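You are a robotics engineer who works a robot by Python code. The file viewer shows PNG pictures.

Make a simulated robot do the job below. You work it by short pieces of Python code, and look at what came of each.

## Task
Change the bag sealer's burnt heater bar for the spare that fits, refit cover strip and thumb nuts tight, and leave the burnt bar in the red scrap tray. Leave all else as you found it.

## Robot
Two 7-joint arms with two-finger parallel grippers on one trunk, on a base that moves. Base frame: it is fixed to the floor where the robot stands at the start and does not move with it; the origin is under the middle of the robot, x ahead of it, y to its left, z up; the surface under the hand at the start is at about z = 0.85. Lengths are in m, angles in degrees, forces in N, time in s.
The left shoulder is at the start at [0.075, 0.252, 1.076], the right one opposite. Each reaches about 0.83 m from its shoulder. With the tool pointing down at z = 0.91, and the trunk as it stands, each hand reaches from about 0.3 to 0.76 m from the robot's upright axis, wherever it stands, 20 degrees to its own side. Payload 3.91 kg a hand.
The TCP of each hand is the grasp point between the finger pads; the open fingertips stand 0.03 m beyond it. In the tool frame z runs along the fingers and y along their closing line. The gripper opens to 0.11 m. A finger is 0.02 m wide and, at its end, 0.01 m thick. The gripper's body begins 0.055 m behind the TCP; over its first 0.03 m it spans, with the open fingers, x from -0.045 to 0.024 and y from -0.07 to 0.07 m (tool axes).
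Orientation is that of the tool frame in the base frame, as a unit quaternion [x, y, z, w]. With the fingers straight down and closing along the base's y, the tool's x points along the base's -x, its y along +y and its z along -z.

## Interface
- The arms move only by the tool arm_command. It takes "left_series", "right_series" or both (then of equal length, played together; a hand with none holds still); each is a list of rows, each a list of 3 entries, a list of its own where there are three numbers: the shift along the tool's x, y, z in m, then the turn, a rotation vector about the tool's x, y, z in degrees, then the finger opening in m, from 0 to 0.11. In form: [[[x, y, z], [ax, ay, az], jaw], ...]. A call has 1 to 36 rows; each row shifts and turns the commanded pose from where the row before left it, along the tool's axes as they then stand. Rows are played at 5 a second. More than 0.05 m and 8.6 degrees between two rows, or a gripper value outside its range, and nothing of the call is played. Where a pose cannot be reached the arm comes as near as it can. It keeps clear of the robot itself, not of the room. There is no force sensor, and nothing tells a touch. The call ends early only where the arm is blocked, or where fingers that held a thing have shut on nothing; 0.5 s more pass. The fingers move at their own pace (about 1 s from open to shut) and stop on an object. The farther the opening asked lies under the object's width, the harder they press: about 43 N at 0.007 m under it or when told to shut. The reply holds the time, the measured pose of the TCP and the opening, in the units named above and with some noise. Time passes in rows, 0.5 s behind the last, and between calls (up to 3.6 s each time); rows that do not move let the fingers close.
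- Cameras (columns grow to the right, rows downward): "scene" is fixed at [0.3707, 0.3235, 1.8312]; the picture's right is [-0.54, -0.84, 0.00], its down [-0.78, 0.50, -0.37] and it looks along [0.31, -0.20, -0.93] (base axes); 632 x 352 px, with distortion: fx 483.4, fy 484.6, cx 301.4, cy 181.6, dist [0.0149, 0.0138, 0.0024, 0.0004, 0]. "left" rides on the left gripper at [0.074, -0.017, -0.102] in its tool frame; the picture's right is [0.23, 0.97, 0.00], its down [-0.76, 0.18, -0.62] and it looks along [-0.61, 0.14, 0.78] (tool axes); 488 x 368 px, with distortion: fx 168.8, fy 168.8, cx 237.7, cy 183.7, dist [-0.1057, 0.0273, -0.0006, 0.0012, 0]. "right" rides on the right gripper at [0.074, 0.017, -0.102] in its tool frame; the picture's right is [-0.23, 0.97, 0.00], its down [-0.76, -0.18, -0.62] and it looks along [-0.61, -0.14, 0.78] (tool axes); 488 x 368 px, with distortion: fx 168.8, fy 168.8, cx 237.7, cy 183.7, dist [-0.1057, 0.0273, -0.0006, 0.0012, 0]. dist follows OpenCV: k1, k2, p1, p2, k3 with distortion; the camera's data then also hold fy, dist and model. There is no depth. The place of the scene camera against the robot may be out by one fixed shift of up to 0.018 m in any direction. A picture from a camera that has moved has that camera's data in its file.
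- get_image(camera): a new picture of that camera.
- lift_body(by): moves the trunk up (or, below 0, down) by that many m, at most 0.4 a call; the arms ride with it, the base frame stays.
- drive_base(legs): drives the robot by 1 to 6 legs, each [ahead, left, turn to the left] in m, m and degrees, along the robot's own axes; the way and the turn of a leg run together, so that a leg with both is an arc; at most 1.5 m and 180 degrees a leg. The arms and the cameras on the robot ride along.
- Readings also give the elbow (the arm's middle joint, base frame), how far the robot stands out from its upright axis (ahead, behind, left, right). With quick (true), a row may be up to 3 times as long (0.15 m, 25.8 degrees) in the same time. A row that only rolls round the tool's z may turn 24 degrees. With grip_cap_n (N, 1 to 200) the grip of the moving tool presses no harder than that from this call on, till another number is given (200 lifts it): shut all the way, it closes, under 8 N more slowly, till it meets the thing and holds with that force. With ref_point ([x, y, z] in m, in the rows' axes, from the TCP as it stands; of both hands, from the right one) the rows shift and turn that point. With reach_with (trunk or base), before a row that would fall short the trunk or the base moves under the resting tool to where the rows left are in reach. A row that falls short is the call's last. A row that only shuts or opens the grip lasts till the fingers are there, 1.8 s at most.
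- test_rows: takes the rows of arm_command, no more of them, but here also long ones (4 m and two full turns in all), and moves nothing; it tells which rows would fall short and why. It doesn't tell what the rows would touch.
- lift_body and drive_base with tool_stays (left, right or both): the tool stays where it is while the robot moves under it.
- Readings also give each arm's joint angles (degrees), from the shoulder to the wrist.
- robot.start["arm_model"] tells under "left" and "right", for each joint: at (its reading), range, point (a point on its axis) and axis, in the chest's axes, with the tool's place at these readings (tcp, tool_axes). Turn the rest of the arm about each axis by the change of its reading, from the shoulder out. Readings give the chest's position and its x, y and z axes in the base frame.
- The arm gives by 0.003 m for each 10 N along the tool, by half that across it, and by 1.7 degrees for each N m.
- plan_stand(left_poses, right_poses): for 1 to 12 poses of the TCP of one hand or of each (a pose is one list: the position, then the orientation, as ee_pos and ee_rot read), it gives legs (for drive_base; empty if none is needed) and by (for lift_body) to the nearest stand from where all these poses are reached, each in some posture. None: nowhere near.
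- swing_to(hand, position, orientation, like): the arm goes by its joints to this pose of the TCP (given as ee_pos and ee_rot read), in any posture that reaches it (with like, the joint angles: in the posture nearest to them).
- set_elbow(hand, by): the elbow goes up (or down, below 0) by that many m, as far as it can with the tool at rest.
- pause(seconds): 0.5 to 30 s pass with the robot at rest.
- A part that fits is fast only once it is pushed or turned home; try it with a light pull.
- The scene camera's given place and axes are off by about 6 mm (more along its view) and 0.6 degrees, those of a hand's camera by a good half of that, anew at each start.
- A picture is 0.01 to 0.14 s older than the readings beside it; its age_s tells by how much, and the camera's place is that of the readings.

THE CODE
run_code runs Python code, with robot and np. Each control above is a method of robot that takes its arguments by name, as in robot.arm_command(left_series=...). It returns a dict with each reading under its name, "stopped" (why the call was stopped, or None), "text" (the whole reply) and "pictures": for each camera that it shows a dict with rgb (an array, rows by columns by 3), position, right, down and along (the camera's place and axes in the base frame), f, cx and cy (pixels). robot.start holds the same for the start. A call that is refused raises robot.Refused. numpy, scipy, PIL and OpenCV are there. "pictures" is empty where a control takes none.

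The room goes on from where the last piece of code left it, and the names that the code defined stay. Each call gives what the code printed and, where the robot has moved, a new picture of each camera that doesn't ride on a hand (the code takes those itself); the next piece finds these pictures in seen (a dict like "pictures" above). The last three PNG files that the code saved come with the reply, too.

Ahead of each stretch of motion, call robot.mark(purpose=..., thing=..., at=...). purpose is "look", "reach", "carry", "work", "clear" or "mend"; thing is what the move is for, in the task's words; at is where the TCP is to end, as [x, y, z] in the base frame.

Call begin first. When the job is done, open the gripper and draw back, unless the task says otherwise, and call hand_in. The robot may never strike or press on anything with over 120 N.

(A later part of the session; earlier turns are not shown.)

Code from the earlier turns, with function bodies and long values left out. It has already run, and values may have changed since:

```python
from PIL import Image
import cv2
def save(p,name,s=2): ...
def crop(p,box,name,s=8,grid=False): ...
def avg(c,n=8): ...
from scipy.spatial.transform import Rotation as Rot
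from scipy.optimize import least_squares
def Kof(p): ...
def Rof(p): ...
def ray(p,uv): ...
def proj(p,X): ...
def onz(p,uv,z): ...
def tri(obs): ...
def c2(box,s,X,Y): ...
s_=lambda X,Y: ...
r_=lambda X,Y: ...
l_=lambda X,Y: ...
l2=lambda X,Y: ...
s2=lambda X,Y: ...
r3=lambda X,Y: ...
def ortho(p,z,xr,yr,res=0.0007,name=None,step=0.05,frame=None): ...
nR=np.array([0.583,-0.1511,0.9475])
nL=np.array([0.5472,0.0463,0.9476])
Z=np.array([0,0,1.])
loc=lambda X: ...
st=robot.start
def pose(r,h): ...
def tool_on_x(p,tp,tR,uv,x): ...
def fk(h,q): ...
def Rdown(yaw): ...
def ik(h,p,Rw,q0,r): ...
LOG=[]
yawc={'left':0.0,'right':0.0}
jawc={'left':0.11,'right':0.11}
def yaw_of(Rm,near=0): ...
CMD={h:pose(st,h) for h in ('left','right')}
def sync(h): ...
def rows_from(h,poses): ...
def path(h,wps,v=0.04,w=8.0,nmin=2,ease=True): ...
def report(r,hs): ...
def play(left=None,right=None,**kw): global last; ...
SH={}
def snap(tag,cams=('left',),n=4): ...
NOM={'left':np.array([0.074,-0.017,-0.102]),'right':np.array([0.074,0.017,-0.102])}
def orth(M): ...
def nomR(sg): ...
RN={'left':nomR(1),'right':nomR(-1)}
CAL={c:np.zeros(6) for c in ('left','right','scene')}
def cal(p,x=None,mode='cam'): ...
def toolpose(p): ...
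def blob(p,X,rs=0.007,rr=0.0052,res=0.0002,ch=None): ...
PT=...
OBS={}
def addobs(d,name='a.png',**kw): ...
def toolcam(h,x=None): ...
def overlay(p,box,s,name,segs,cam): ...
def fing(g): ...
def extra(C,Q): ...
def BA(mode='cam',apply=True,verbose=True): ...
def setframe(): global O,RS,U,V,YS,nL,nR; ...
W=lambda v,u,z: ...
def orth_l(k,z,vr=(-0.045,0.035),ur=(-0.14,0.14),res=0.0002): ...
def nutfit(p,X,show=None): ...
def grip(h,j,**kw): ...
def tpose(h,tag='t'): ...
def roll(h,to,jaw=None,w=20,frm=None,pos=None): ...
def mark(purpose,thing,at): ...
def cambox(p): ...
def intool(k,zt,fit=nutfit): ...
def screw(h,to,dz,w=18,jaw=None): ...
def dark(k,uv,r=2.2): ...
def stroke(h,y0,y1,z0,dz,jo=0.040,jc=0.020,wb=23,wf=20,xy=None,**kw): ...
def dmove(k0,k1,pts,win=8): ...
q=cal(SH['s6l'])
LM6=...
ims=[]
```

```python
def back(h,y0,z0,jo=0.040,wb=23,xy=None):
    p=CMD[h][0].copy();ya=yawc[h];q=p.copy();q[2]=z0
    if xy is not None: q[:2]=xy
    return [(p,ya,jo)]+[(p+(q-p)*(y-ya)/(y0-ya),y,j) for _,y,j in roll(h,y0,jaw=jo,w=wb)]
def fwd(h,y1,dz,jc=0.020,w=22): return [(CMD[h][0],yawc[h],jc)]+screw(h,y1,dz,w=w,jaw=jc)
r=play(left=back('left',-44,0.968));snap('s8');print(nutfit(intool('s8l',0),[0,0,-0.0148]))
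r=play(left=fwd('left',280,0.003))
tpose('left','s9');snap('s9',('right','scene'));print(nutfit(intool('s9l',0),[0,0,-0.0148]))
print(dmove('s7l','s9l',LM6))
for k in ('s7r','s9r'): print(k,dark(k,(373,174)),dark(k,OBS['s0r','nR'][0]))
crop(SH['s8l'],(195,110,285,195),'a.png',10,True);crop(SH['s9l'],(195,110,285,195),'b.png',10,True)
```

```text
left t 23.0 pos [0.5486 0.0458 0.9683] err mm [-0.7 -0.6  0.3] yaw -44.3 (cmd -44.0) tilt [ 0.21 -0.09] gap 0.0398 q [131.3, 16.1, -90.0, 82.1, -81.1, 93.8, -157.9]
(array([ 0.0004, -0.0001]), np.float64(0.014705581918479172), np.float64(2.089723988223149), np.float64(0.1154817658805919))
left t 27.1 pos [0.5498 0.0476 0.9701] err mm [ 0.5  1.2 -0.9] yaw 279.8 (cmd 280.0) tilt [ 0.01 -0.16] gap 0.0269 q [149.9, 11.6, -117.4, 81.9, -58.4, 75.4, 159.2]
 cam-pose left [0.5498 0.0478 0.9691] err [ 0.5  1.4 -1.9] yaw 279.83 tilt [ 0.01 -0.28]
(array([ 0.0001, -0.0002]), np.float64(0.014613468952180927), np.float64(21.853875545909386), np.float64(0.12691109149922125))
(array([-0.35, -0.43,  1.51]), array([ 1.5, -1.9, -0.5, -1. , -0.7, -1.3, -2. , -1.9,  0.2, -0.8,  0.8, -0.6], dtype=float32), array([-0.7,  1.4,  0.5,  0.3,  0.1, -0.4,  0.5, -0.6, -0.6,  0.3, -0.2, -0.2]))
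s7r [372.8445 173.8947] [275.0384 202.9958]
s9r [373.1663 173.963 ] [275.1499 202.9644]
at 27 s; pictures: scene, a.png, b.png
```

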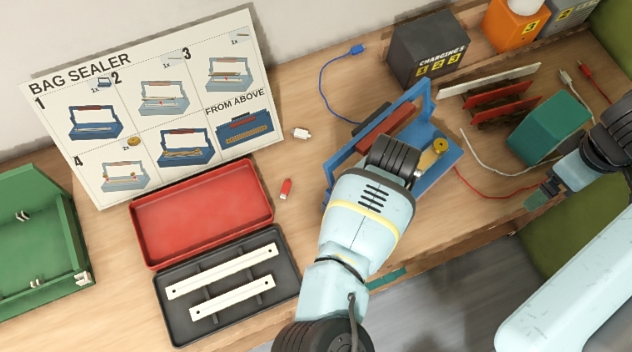

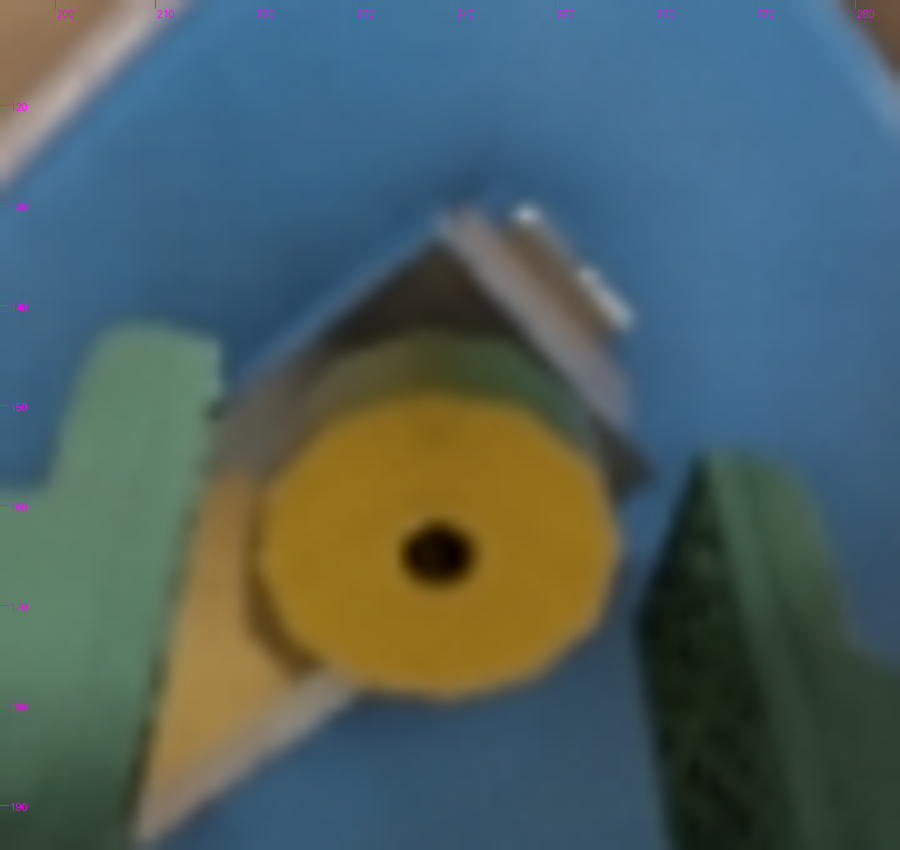

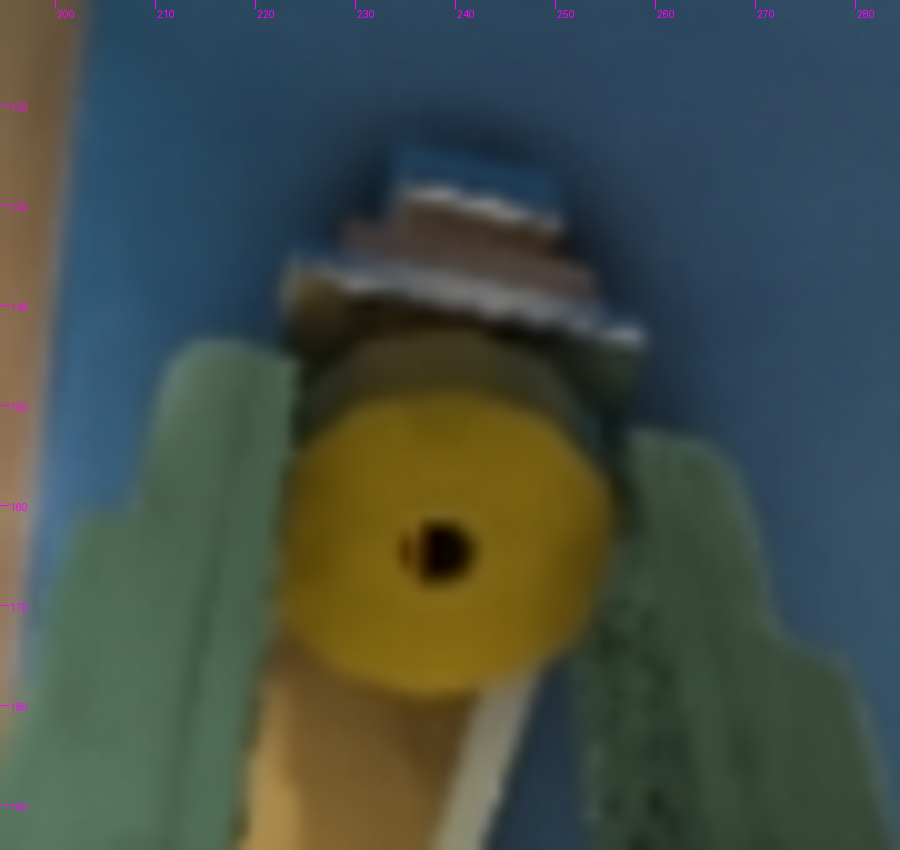

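```python
def stroke(h,y0,y1,z0,dz,jo=0.040,jc=0.020,wb=23,wf=23,xy=None,**kw):
    ps=back(h,y0,z0,jo,wb,xy);q=ps[-1][0]
    ps+=[(q,y0,jc)]+[(q+Z*dz*min(1,2*(y-y0)/(y1-y0)),y,j) for _,y,j in roll(h,y1,jaw=jc,w=wf,frm=y0)]
    return play(**{h:ps},**kw)
r=stroke('left',-35,280,0.9688,0.003)
def chk(k0,k1):
    tpose('left',k1);snap(k1,('right',));print(nutfit(intool(k1+'l',0),[0,0,-0.0148]))
    print(dmove(k0+'l',k1+'l',LM6)[0])
    for k in (k0+'r',k1+'r'): print(k,dark(k,(373.5,174.3)),dark(k,OBS['s0r','nR'][0]))
    crop(SH[k1+'l'],(195,110,285,195),'a.png',10,True)
chk('s9','s10')
```

```text
left t 34.8 pos [0.5498 0.0476 0.9704] err mm [ 0.5  1.2 -1.4] yaw 280.0 (cmd 280.0) tilt [0.16 0.01] gap 0.0269 q [149.7, 11.6, -117.0, 81.9, -58.8, 75.7, 159.5]
 cam-pose left [0.5502 0.0478 0.9689] err [ 0.9  1.4 -2.9] yaw 279.95 tilt [0.18 0.08]
(array([ 0.0005, -0.0001]), np.float64(0.014672195141143585), np.float64(5.610368943005996), np.float64(0.14965304086618106))
[-0.17  0.22  0.62]
s9r [373.1663 173.963 ] [275.1499 202.9644]
s10r [373.3745 174.2882] [275.0963 202.9839]
at 35 s; pictures: scene, a.png
```

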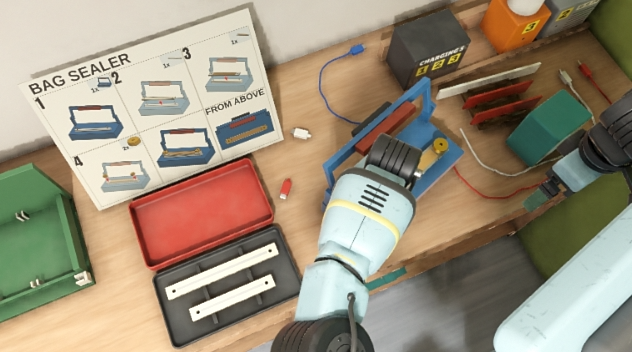

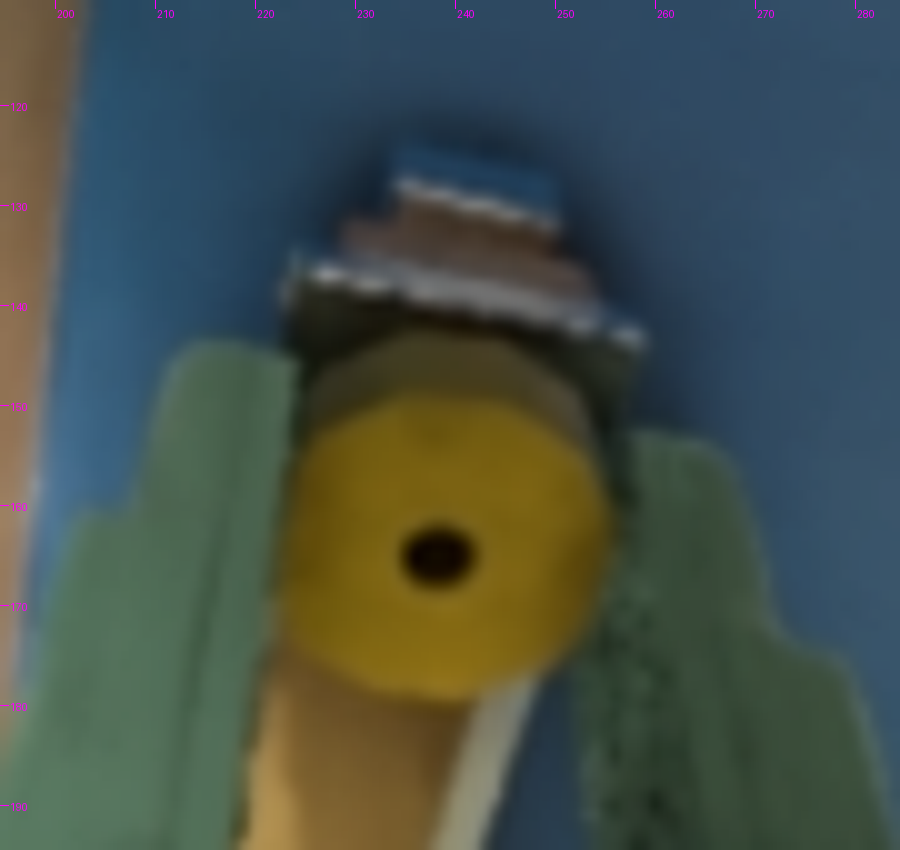

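```python
r=stroke('left',-35,280,0.9697,0.003)
chk('s10','s11')
```

```text
left t 42.4 pos [0.549  0.0459 0.9718] err mm [-0.3 -0.5 -0.9] yaw 280.1 (cmd 280.0) tilt [0.06 0.25] gap 0.0269 q [149.3, 11.8, -116.0, 81.7, -59.6, 76.7, 160.0]
 cam-pose left [0.5497 0.0478 0.9719] err [ 0.4  1.4 -0.8] yaw 280.21 tilt [0.13 0.29]
(array([ 0.0001, -0.0003]), np.float64(0.014610199020859886), np.float64(21.379372797008326), np.float64(0.10636434932927688))
[-0.52 -0.02  2.52]
s10r [373.3745 174.2882] [275.0963 202.9839]
s11r [373.5676 174.7209] [275.0528 202.9626]
at 42 s; pictures: scene, a.png
```

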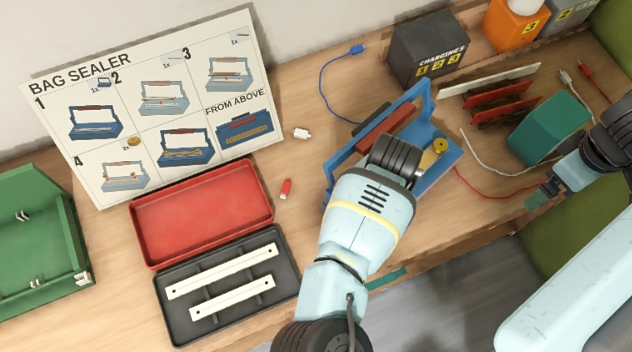

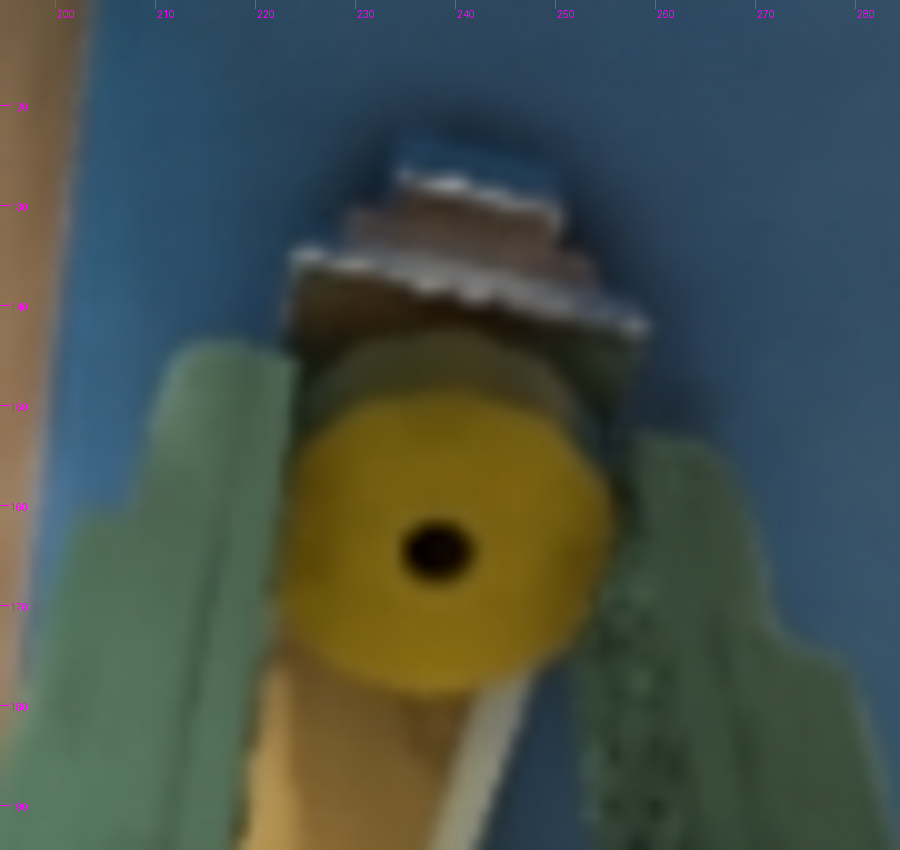

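```python
def lin(h,d,n=3,jaw=None):
    p=CMD[h][0];j=jawc[h] if jaw is None else jaw
    return [(p+np.array(d,float)*(i+1)/n,yawc[h],j) for i in range(n)]
r=play(left=lin('left',[0,0,0.004],2))
chk('s11','s12');print(dark('s12r',(374.8,175.8)))
```

```text
left t 43.1 pos [0.5483 0.0453 0.9771] err mm [-1.  -1.1  0.4] yaw 279.9 (cmd 280.0) tilt [0.16 0.01] gap 0.0269 q [149.5, 11.9, -115.5, 81.4, -59.3, 77.3, 159.5]
 cam-pose left [0.5482 0.0466 0.9771] err [-1.1  0.2  0.4] yaw 279.81 tilt [0.07 0.07]
(array([ 0.0001, -0.0002]), np.float64(0.014575986280586792), np.float64(20.877826478526913), np.float64(0.13593567212782032))
[-0.23 -0.78  5.04]
s11r [373.5676 174.7209] [275.0528 202.9626]
s12r [374.7342 175.9395] [275.1292 202.9752]
[375.086  176.4806]
at 43 s; pictures: scene, a.png
```

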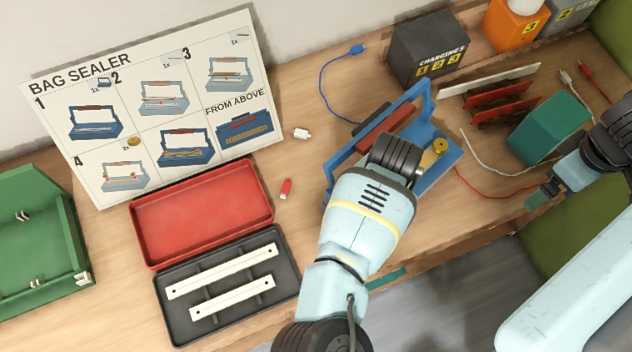

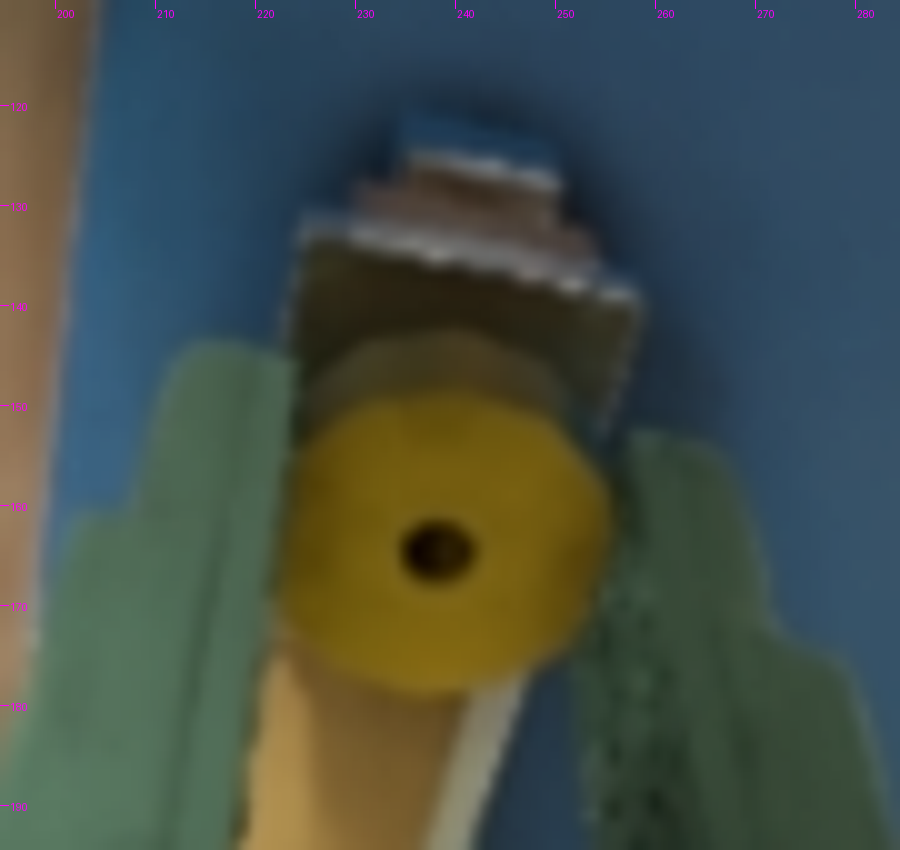

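```python
k3=lambda k,X,Y:(cal(SH[k]),c2((0,0),3,X,Y))
top,e=tri([(cal(SH['s0r']),r_(1355,212)[1]),(cal(SH['s0l']),l_(1343,143)[1]),k3('s2l',731,226),k3('s6l',624,247)]);print(top,loc(top),e)
def onvert(p,uv,X):
    o,d=ray(p,uv);t=(X[:2]-o[:2])@d[:2]/(d[:2]@d[:2]);return o+t*d
print(onvert(cal(SH['s0r']),r_(1220,127)[1],top),onvert(*k3('s6l',643,228),top))
print('white lead end',tri([(cal(SH['s0r']),c2((0,0),3,689,581)),(cal(SH['s0s']),s_(1044,468)[1])]))
print('usb',tri([k3('s6l',1171,252),k3('s5l',366,488),k3('s2l',1062,438),k3('s1l',922,465)]))
print('poster corner',tri([k3('s6l',1187,503),k3('s0l',540,552),k3('s0s',850,418)]))
p=intool('s12l',0);a=onz(p,c2((195,110),10,440,391),-0.015);print(a,onvert(p,c2((195,110),10,440,329),a))
```

```text
[0.5031 0.0874 0.907 ] [-0.0382  0.1481  0.907 ] [array([ 0.2, -0.3]), array([0.5, 0.7]), array([-0.3, -1.1]), array([-0.2,  2.1])]
[0.5032 0.0873 0.8581] [0.5018 0.0881 0.8486]
white lead end (array([ 0.6139, -0.2619,  0.8582]), [array([ 0.1, -0.1]), array([ 0.1, -0.1])])
usb (array([0.6894, 0.1643, 0.8601]), [array([-1.2,  1.4]), array([ 1.8, -0.4]), array([ 0.4, -0. ]), array([1.1, 0.7])])
poster corner (array([0.805 , 0.0882, 0.8606]), [array([-0.7,  0.9]), array([0.6, 0.1]), array([0.2, 0.1])])
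[-0.0142 -0.0035 -0.015 ] [-0.0142 -0.0034 -0.0262]
at 43 s; pictures: none, as the robot has not moved
```

```python
parkL=np.array([0.532,0.155,0.883])
mark('carry','left thumb nut',parkL)
p0=CMD['left'][0].copy();STUD={'left':p0.copy()}
r=play(left=path('left',[(np.r_[p0[:2],0.992],280,.02),(np.array([0.54,0.11,0.992]),280,.02),(np.r_[parkL[:2],0.94],280,.02),(np.r_[parkL[:2],0.89],280,.02)],v=0.03)+[(parkL+Z*0.003,280,.02),(parkL,280,.02)])
tpose('left','s13');snap('s13',('right','scene'))
save(SH['s13l'],'a.png',3);crop(SH['s13r'],(330,90,440,200),'b.png',10,True)
```

```text
left t 45.6 pos [0.5324 0.1543 0.8869] err mm [ 0.4 -0.7  3.9] yaw 279.9 (cmd 280.0) tilt [0.24 0.1 ] gap 0.0269 q [145.5, 27.8, -123.6, 97.5, -70.3, 67.1, 159.0]
 cam-pose left [0.5324 0.1534 0.8853] err [ 0.4 -1.6  2.3] yaw 279.70 tilt [0.21 0.03]
at 46 s; pictures: scene, a.png, b.png
```

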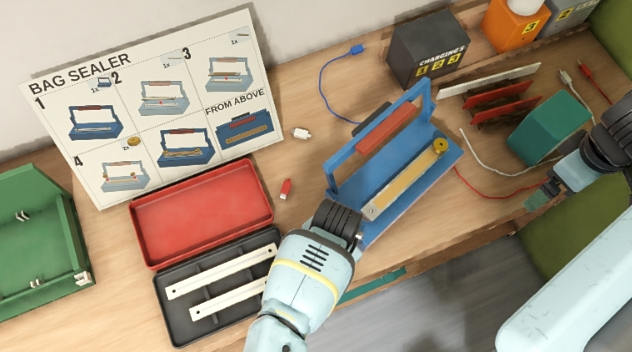

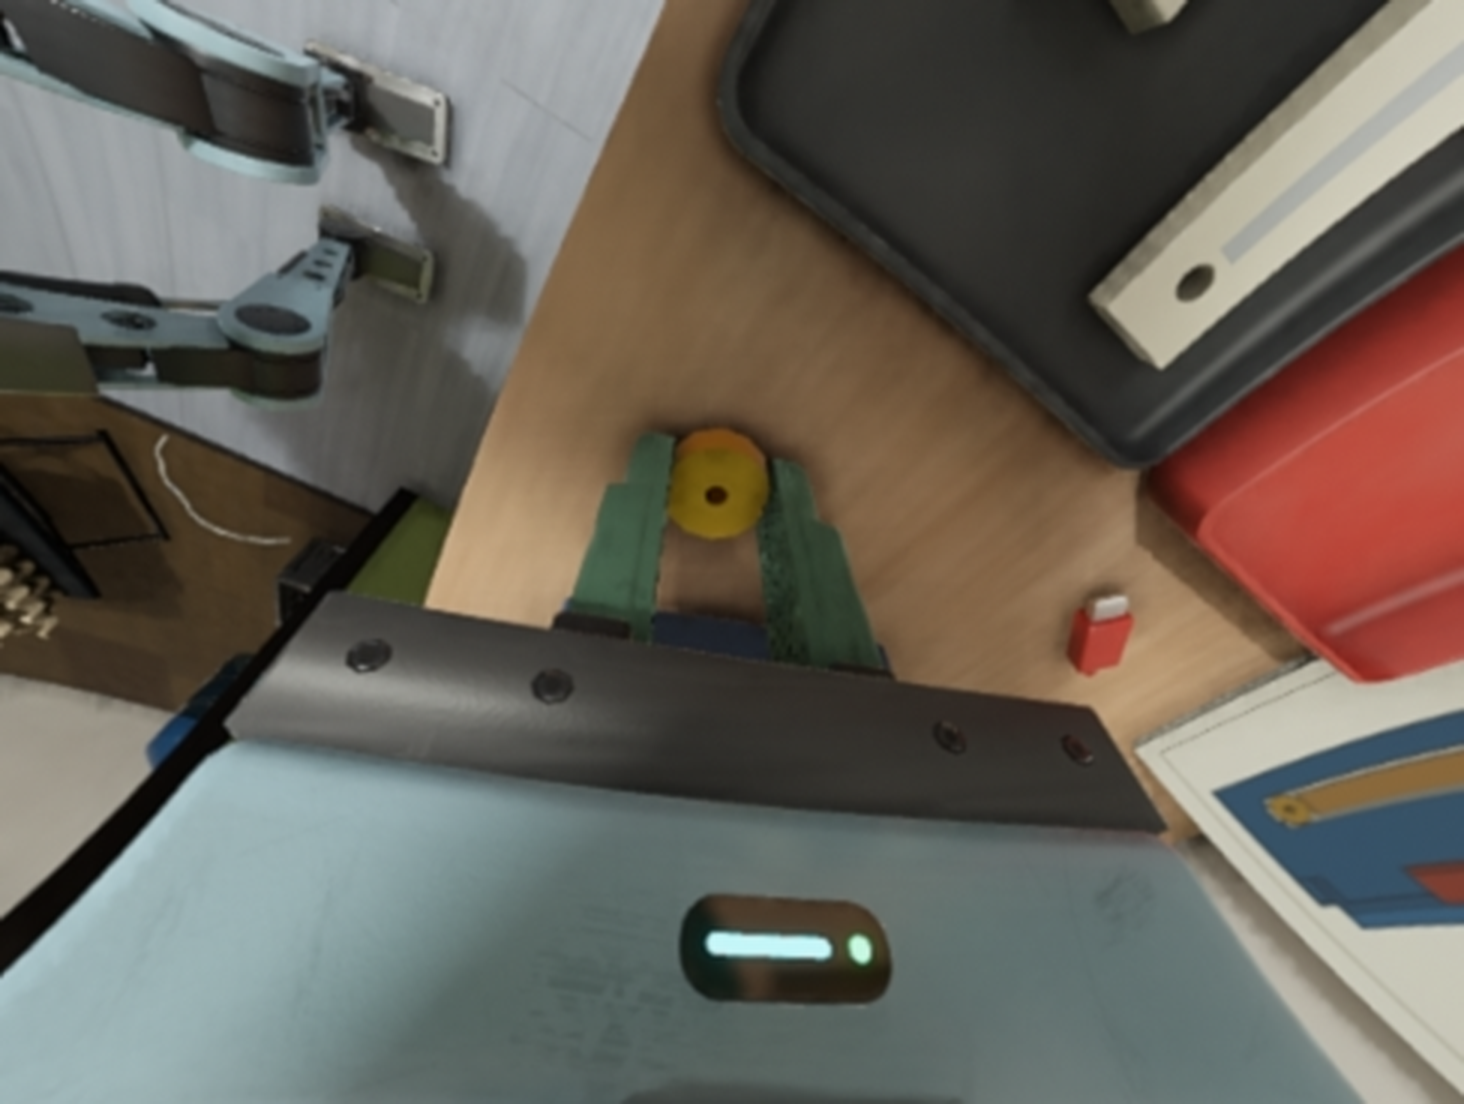

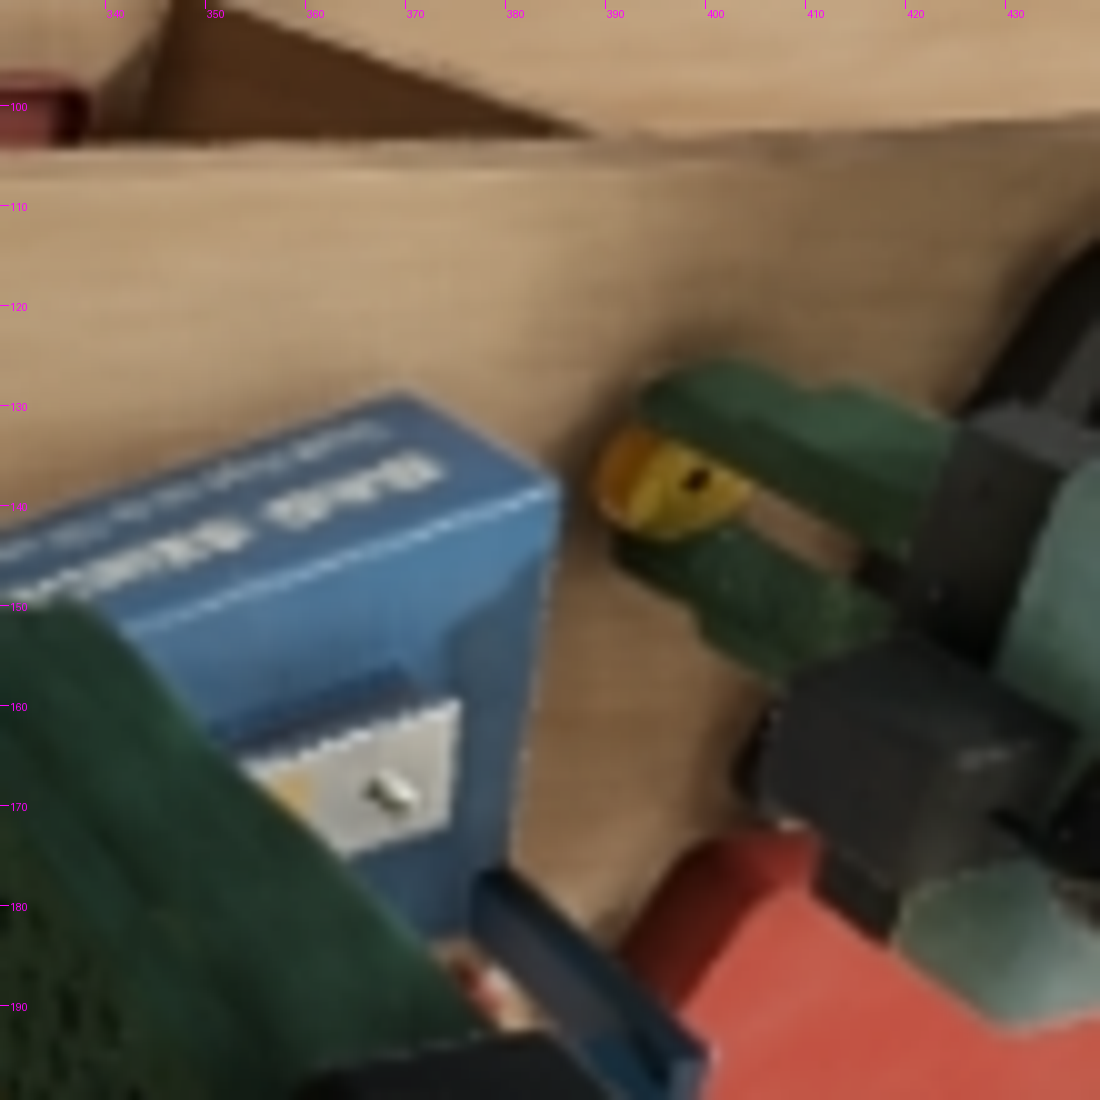

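```python
def simcam(h,p,yaw):
    q=toolcam(h);Rm=Rdown(yaw);q['position']=p+Rm@q['position']
    for a in ('right','down','along'): q[a]=Rm@q[a]
    return q
waitL=np.array([0.50,0.165,1.07])
print(proj(simcam('left',waitL,5),[nR,nL]))
_snap=snap
def snap(tag,cams=('left',),n=4):
    p=_snap(tag,cams,n)
    for c in cams:
        if c!='scene': SH[tag+c[0]]['cmd']=(CMD[c][0].copy(),yawc[c])
    return p
parkL[2]=0.886
mark('clear','left thumb nut',np.r_[parkL[:2],0.99])
r=play(left=[(parkL,280,0.045)]+[(parkL+Z*d,280,0.045) for d in (0.015,0.045,0.08,0.11)])
print(nutfit(cal(snap('s14')),np.r_[parkL[:2],0.87]))
mark('reach','right thumb nut',np.r_[nR[:2],0.9665])
pl=path('left',[(np.array([0.518,0.16,1.03]),200,0.05),(waitL,5,0.05)],w=21)
pr=path('right',[(np.array([0.53,-0.165,1.07]),-235,0.06),(np.r_[nR[:2],0.992],-280,0.048)],w=21,v=0.025)
try:
    r=play(left=pl,right=pr)
    tpose('right','s15');tpose('left','s15');snap('s15',('scene',));save(SH['s15l'],'a.png',3);save(SH['s15r'],'b.png',3)
except robot.Refused as e: print(e)
```

```text
[[  0.7255 114.4219]
 [146.8443 131.5678]]
left t 47.0 pos [0.5307 0.157  0.9973] err mm [-1.3  2.   1.3] yaw 279.8 (cmd 280.0) tilt [0.16 0.01] gap 0.045 q [155.5, 28.9, -118.7, 94.6, -61.1, 78.5, 154.9]
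(array([0.5323, 0.155 ]), np.float64(0.014856864682178138), np.float64(1.9697759008519373), np.float64(0.13931393611880077))
row 1 steps farther than a row can; nothing moved
at 47 s; pictures: scene
```

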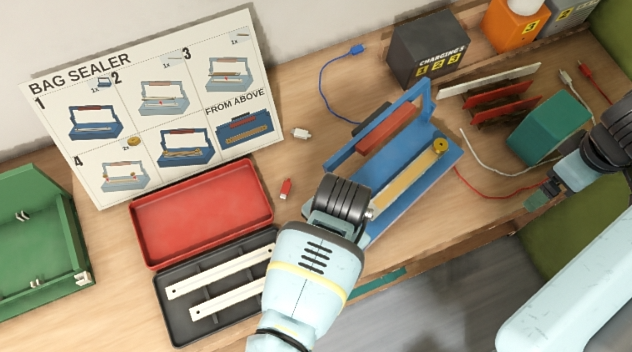

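```python
A=np.array([r['right_ee_pos'] for r in LOG]);B=np.array([toolpose(p)[0] for p in SH.values() if p['cam']=='right'])
print(A,B)
CMD['right']=(np.vstack([np.unique(A.round(3),axis=0),np.unique(B.round(3),axis=0)]).mean(0),Rdown(0));print(CMD['right'][0])
def both(w):
    pl=path('left',[(np.array([0.518,0.16,1.03]),200,0.05),(waitL,-5,0.05)],w=w)
    pr=path('right',[(np.array([0.53,-0.165,1.07]),-225,0.06),(np.r_[nR[:2],0.992],-280,0.048)],w=w,v=0.025)
    return play(left=pl,right=pr)
try: r=both(21)
except robot.Refused as e:
    print(e);r=both(8.4)
tpose('right','s15');tpose('left','s15');snap('s15',('scene',));save(SH['s15l'],'a.png',3);save(SH['s15r'],'b.png',3)
```

```text
[[ 0.3877 -0.1899  1.1035]
 [ 0.3877 -0.19    1.1036]
 [ 0.3877 -0.1899  1.1035]
 [ 0.3877 -0.1899  1.1035]
 [ 0.3878 -0.19    1.1034]
 [ 0.3877 -0.19    1.1035]
 [ 0.3877 -0.1899  1.1035]
 [ 0.3894 -0.1891  1.1028]
 [ 0.3883 -0.1889  1.1041]
 [ 0.3887 -0.1889  1.1039]
 [ 0.3887 -0.1887  1.1039]
 [ 0.3885 -0.1886  1.104 ]
 [ 0.3883 -0.1889  1.1039]
 [ 0.3882 -0.1894  1.1041]
 [ 0.3889 -0.1887  1.1029]] [[ 0.3884 -0.1882  1.102 ]
 [ 0.3884 -0.1882  1.102 ]
 [ 0.3884 -0.1882  1.102 ]
 [ 0.3886 -0.1883  1.1019]
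 [ 0.3886 -0.1882  1.102 ]
 [ 0.3888 -0.1881  1.1021]
 [ 0.3886 -0.1885  1.1022]
 [ 0.3886 -0.1883  1.1022]
 [ 0.3884 -0.1882  1.1023]
 [ 0.3884 -0.1887  1.1008]
 [ 0.3881 -0.1879  1.1025]]
[ 0.3884 -0.189   1.1029]
row 1 steps farther than a row can; nothing moved
left t 54.5 pos [0.4981 0.1651 1.0702] err mm [-1.9  0.1  0.2] yaw -5.0 (cmd -5.0) tilt [-0.23 -0.1 ] gap 0.0478 q [142.4, 35.2, -86.4, 96.4, -70.5, 103.3, -121.1]
right t 54.5 pos [ 0.5856 -0.1505  0.9927] err mm [ 1.6 -0.6  0.7] yaw -279.8 (cmd -280.0) tilt [-0.16  0.01] gap 0.0491 q [148.7, 23.8, -115.1, 79.5, -63.0, 82.6, 148.4]
 cam-pose right [ 0.585  -0.1492  0.9913] err [ 1.   0.7 -0.7] yaw -280.09 tilt [0.05 0.06]
 cam-pose left [0.4996 0.1662 1.0709] err [-0.4  1.2  0.9] yaw -5.09 tilt [-0.16 -0.11]
at 55 s; pictures: scene, a.png, b.png
```

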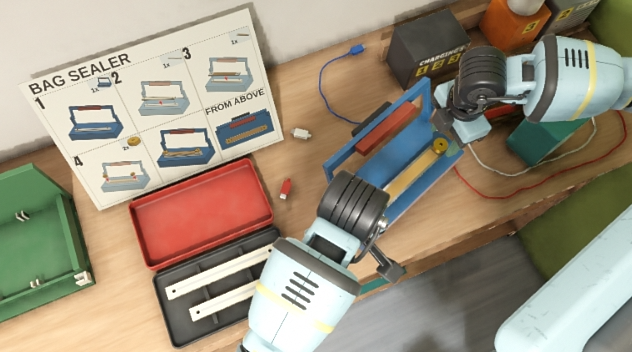

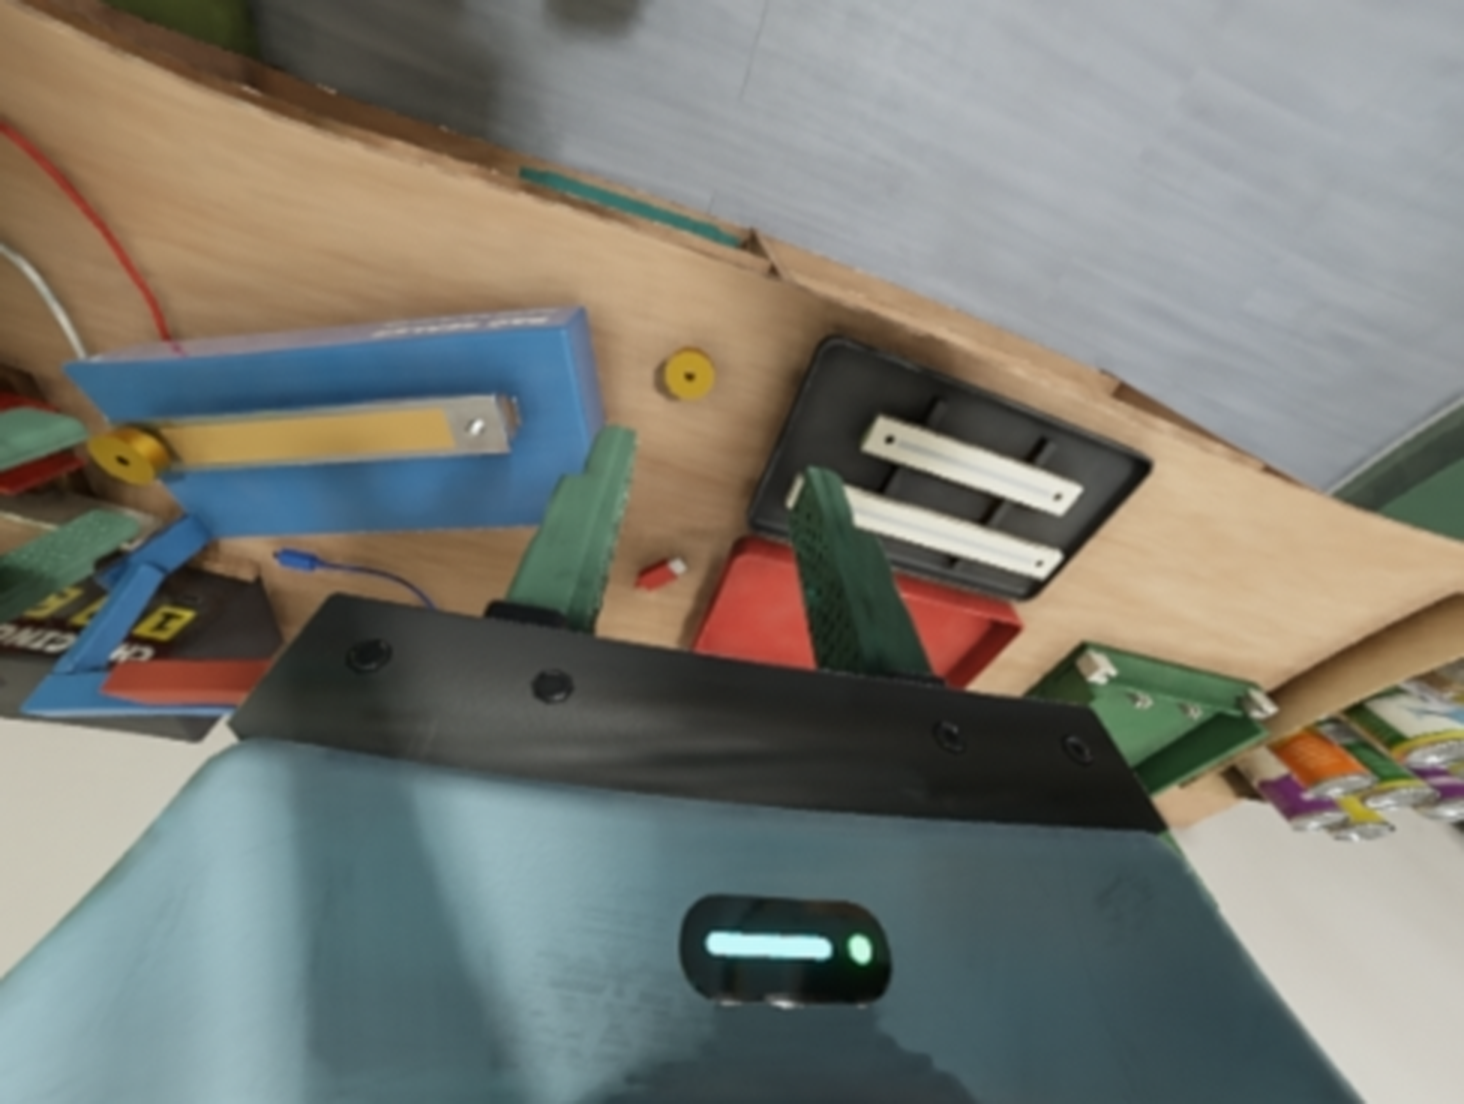

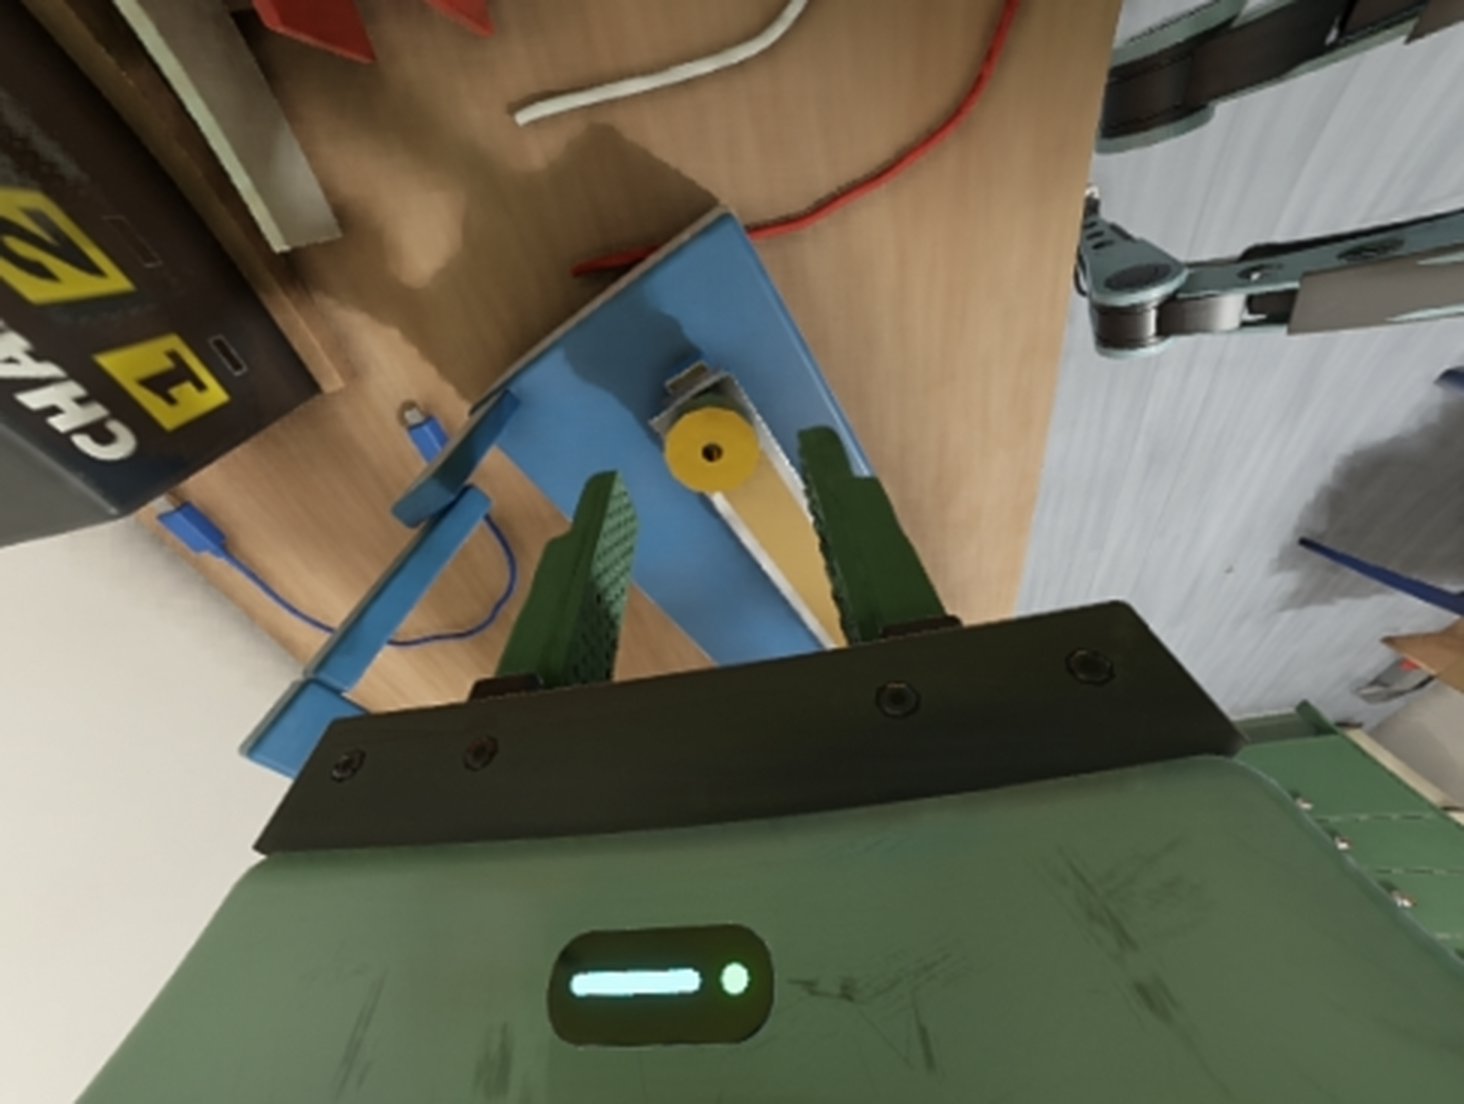

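```python
c0={'s1l':([0.5442,0.0613,1.07],-35),'s2l':([0.5472,0.0463,0.992],-52),'s3l':([0.5493,0.0464,0.9665],-35),'s4l':([0.5493,0.0464,0.9665],-35),'s5l':([0.5493,0.0464,0.9669],100),'s6l':([0.5493,0.0464,0.9675],280),'s0l':(st['left_ee_pos'],0),'s13l':([0.532,0.155,0.886],280),'s8l':([0.5493,0.0464,0.968],-44)}
for k,(p,y) in c0.items(): SH[k]['cmd']=(np.array(p),y)
for k in ('s0r','s13r'): SH[k]['cmd']=(np.array([0.3884,-0.189,1.1029]),0)
def fused(p):
    if 'fz' not in p:
        a,Ra=toolpose(p);c,y=p['cmd']
        p['fz']=((a+p['tp']+c)/3,orth(Ra+p['tR']+Rdown(y)))
    return p['fz']
NU={}
def cal(p,x=None,nu=None):
    x=CAL[p['cam']] if x is None else x
    q=dict(p)
    if p['cam']!='scene' and 'cmd' in p:
        tp,tR=fused(p)
        if nu is None: nu=p.get('nu',np.zeros(6))
        tp=tp+nu[:3];tR=Rot.from_rotvec(nu[3:]).as_matrix()@tR
        Rm=tR@RN[p['cam']];o=tp+tR@NOM[p['cam']]
    else: Rm=Rof(p);o=p['position']
    q['position']=o+Rm@x[:3];R2=Rm@Rot.from_rotvec(x[3:]).as_matrix();q['right'],q['down'],q['along']=R2.T;return q
def toolcam(h,x=None):
    p=dict(SH['s0'+h[0]]);p.pop('cmd',None);p['position']=NOM[h];p['right'],p['down'],p['along']=RN[h].T;return cal(p,x)
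DZ={('s5l','nL'):0.00037,('s6l','nL'):0.0009,('s8l','nL'):0.0018}
def BA():
    names=sorted({n for k,n in OBS})+['g1','g2','g3'];cams=list(CAL);ks=sorted({k for k,n in OBS});hk=[k for k in ks if k[-1]!='s'];m=18+3*len(names)
    by={k:[n for kk,n in OBS if kk==k] for k in ks};order=[(k,n) for k in ks for n in by[k]]
    def f(x):
        C={c:x[6*i:6*i+6] for i,c in enumerate(cams)};Q={n:x[18+3*i:21+3*i] for i,n in enumerate(names)};N={k:x[m+6*i:m+6*i+6] for i,k in enumerate(hk)}
        res=[]
        for k in ks:
            q=cal(SH[k],C[SH[k]['cam']],N.get(k));uv=proj(q,[Q[n]+Z*DZ.get((k,n),0) for n in by[k]])
            res+=[(u-OBS[k,n][0])/OBS[k,n][1] for u,n in zip(uv,by[k])]
        for c in cams: res.append(C[c]/(np.r_[[0.008]*3,[np.radians(.5)]*3] if c=='scene' else np.r_[[0.002]*3,[np.radians(.25)]*3]))
        for k in hk: res.append(N[k]/np.r_[[0.0005]*3,[np.radians(.1)]*3])
        res.append(extra(C,Q))
        return np.concatenate(res)
    x0=np.concatenate([CAL[c] for c in cams]+[PT[n] for n in names]+[SH[k].get('nu',np.zeros(6)) for k in hk])
    s=least_squares(f,x0,x_scale=0.001,loss='soft_l1',f_scale=2,max_nfev=8);sd=np.sqrt(np.diag(np.linalg.pinv(s.jac.T@s.jac)))
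    print('cost',s.cost,'n',len(OBS))
    for i,c in enumerate(cams): CAL[c]=s.x[6*i:6*i+6];print(c,(s.x[6*i:6*i+3]*1000).round(1),np.degrees(s.x[6*i+3:6*i+6]).round(2),'sd',(sd[6*i:6*i+3]*1000).round(1))
    for i,n in enumerate(names): PT[n]=s.x[18+3*i:21+3*i];print(n,PT[n],(sd[18+3*i:21+3*i]*1000).round(1))
    for i,k in enumerate(hk): SH[k]['nu']=s.x[m+6*i:m+6*i+6]
    print({k:tuple(float(z) for z in (s.fun[2*i:2*i+2]*OBS[k][1]).round(1)) for i,k in enumerate(order) if np.abs(s.fun[2*i:2*i+2]*OBS[k][1]).max()>0.35})
    print('true-cmd',{k:[float(z) for z in ((fused(SH[k])[0]+SH[k]['nu'][:3]-SH[k]['cmd'][0])*1000).round(1)] for k in hk})
PT['pL']=np.array([0.5323,0.155,0.8705])
addobs({'s15l':'nR sR sL lL pL','s13l':'lR','s13r':'pL','s14l':'pL lR sR'})
def nutobs(k,n):
    q=cal(SH[k]);X=PT[n]+Z*DZ.get((k,n),0);c=nutfit(q,X);c=nutfit(q,np.r_[c[0],X[2]]);OBS[k,n]=(proj(q,np.r_[c[0],X[2]])[0],0.2);print(k,n,c)
for k,n in (('s1l','nL'),('s2l','nL'),('s3l','nL'),('s5l','nL'),('s6l','nL'),('s8l','nL'),('s13l','pL'),('s14l','pL'),('s15r','nR')): nutobs(k,n)
BA();setframe()
overlay(SH['s15r'],(170,110,310,210),10,'b.png',[[[PT['g2'][0]*a,s*(0.0491/2+PT['g3'][0]),z] for a,z in ((1,-.02),(1,PT['g2'][2]),(-1,PT['g2'][2]),(-1,-.02))] for s in (-1,1)],toolcam('right'))
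```

```text
s1l nL (array([0.5497, 0.0458]), np.float64(0.014805779741246541), np.float64(27.763502128269053), np.float64(0.13262022854351704))
s2l nL (array([0.5494, 0.046 ]), np.float64(0.014814390513235616), np.float64(23.897243518561346), np.float64(0.14277853351642125))
s3l nL (array([0.55  , 0.0469]), np.float64(0.014865483266660064), np.float64(25.430094349303474), np.float64(0.13758935903722308))
s5l nL (array([0.5497, 0.0477]), np.float64(0.014840448854792137), np.float64(10.278090340032367), np.float64(0.14730938112356928))
s6l nL (array([0.5491, 0.0465]), np.float64(0.014764164186120586), np.float64(11.358315062386), np.float64(0.065454417341418))
s8l nL (array([0.5494, 0.0464]), np.float64(0.014719481055415559), np.float64(17.830779760520617), np.float64(0.11389892557337744))
s13l pL (array([0.5323, 0.1536]), np.float64(0.014620789732864113), np.float64(28.953491386766032), np.float64(0.07393251702975204))
s14l pL (array([0.5322, 0.1544]), np.float64(0.014819260284066596), np.float64(2.588790641547865), np.float64(0.11212389619756384))
s15r nR (array([ 0.5853, -0.1496]), np.float64(0.01481056232692636), np.float64(24.954103019758612), np.float64(0.12828167422544565))
cost 20.892532239119397 n 37
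left [-1.   1.5 -0.6] [-0.25  0.05  0.03] sd [0.2 1.  1.2]
right [-0.9  0.6  2.1] [-0.29  0.5   0.21] sd [0.2 1.  1.2]
scene [-1.6  1.5  8.2] [ 0.1   0.23 -0.06] sd [4.7 5.  2.4]
lL [0.6347 0.4434 0.8789] [0.9 1.1 1.7]
lR [0.6018 0.2472 0.8789] [0.6 0.5 1.7]
nL [0.5495 0.0467 0.951 ] [0.3 0.3 1.6]
nR [ 0.585  -0.1501  0.9508] [0.4 0.5 1.6]
pL [0.5324 0.154  0.8706] [0.4 0.5 1.8]
sL [0.5747 0.4231 0.879 ] [0.8 1.  1.7]
sR [0.5517 0.2856 0.879 ] [0.5 0.6 1.7]
g1 [ 0.0233  0.0455 -0.0691] [0.5 0.5 1.6]
g2 [0.0095 0.025  0.0251] [0.2 0.3 1.7]
g3 [0.0008 0.     0.    ] [0.3 0.5 0.5]
{}
true-cmd {'s0l': [0.2, 0.2, -0.4], 's0r': [-0.0, 0.1, -0.1], 's13l': [0.4, -0.8, -0.1], 's13r': [-0.2, 0.3, 0.3], 's14l': [-0.9, 1.1, 1.1], 's15l': [-0.7, 0.3, 0.9], 's15r': [0.4, 0.1, -0.1], 's1l': [-0.7, 1.4, -0.5], 's2l': [-0.1, 0.3, -0.3], 's3l': [-0.5, 0.3, -0.4], 's5l': [0.2, 0.0, -0.1], 's6l': [-0.0, 0.8, 0.2], 's8l': [-0.0, 0.4, -0.3]}
span 0.19993488230836204
[ 0.5672 -0.0517  0.    ] 10.243044275176338
at 55 s; pictures: a.png, b.png
```

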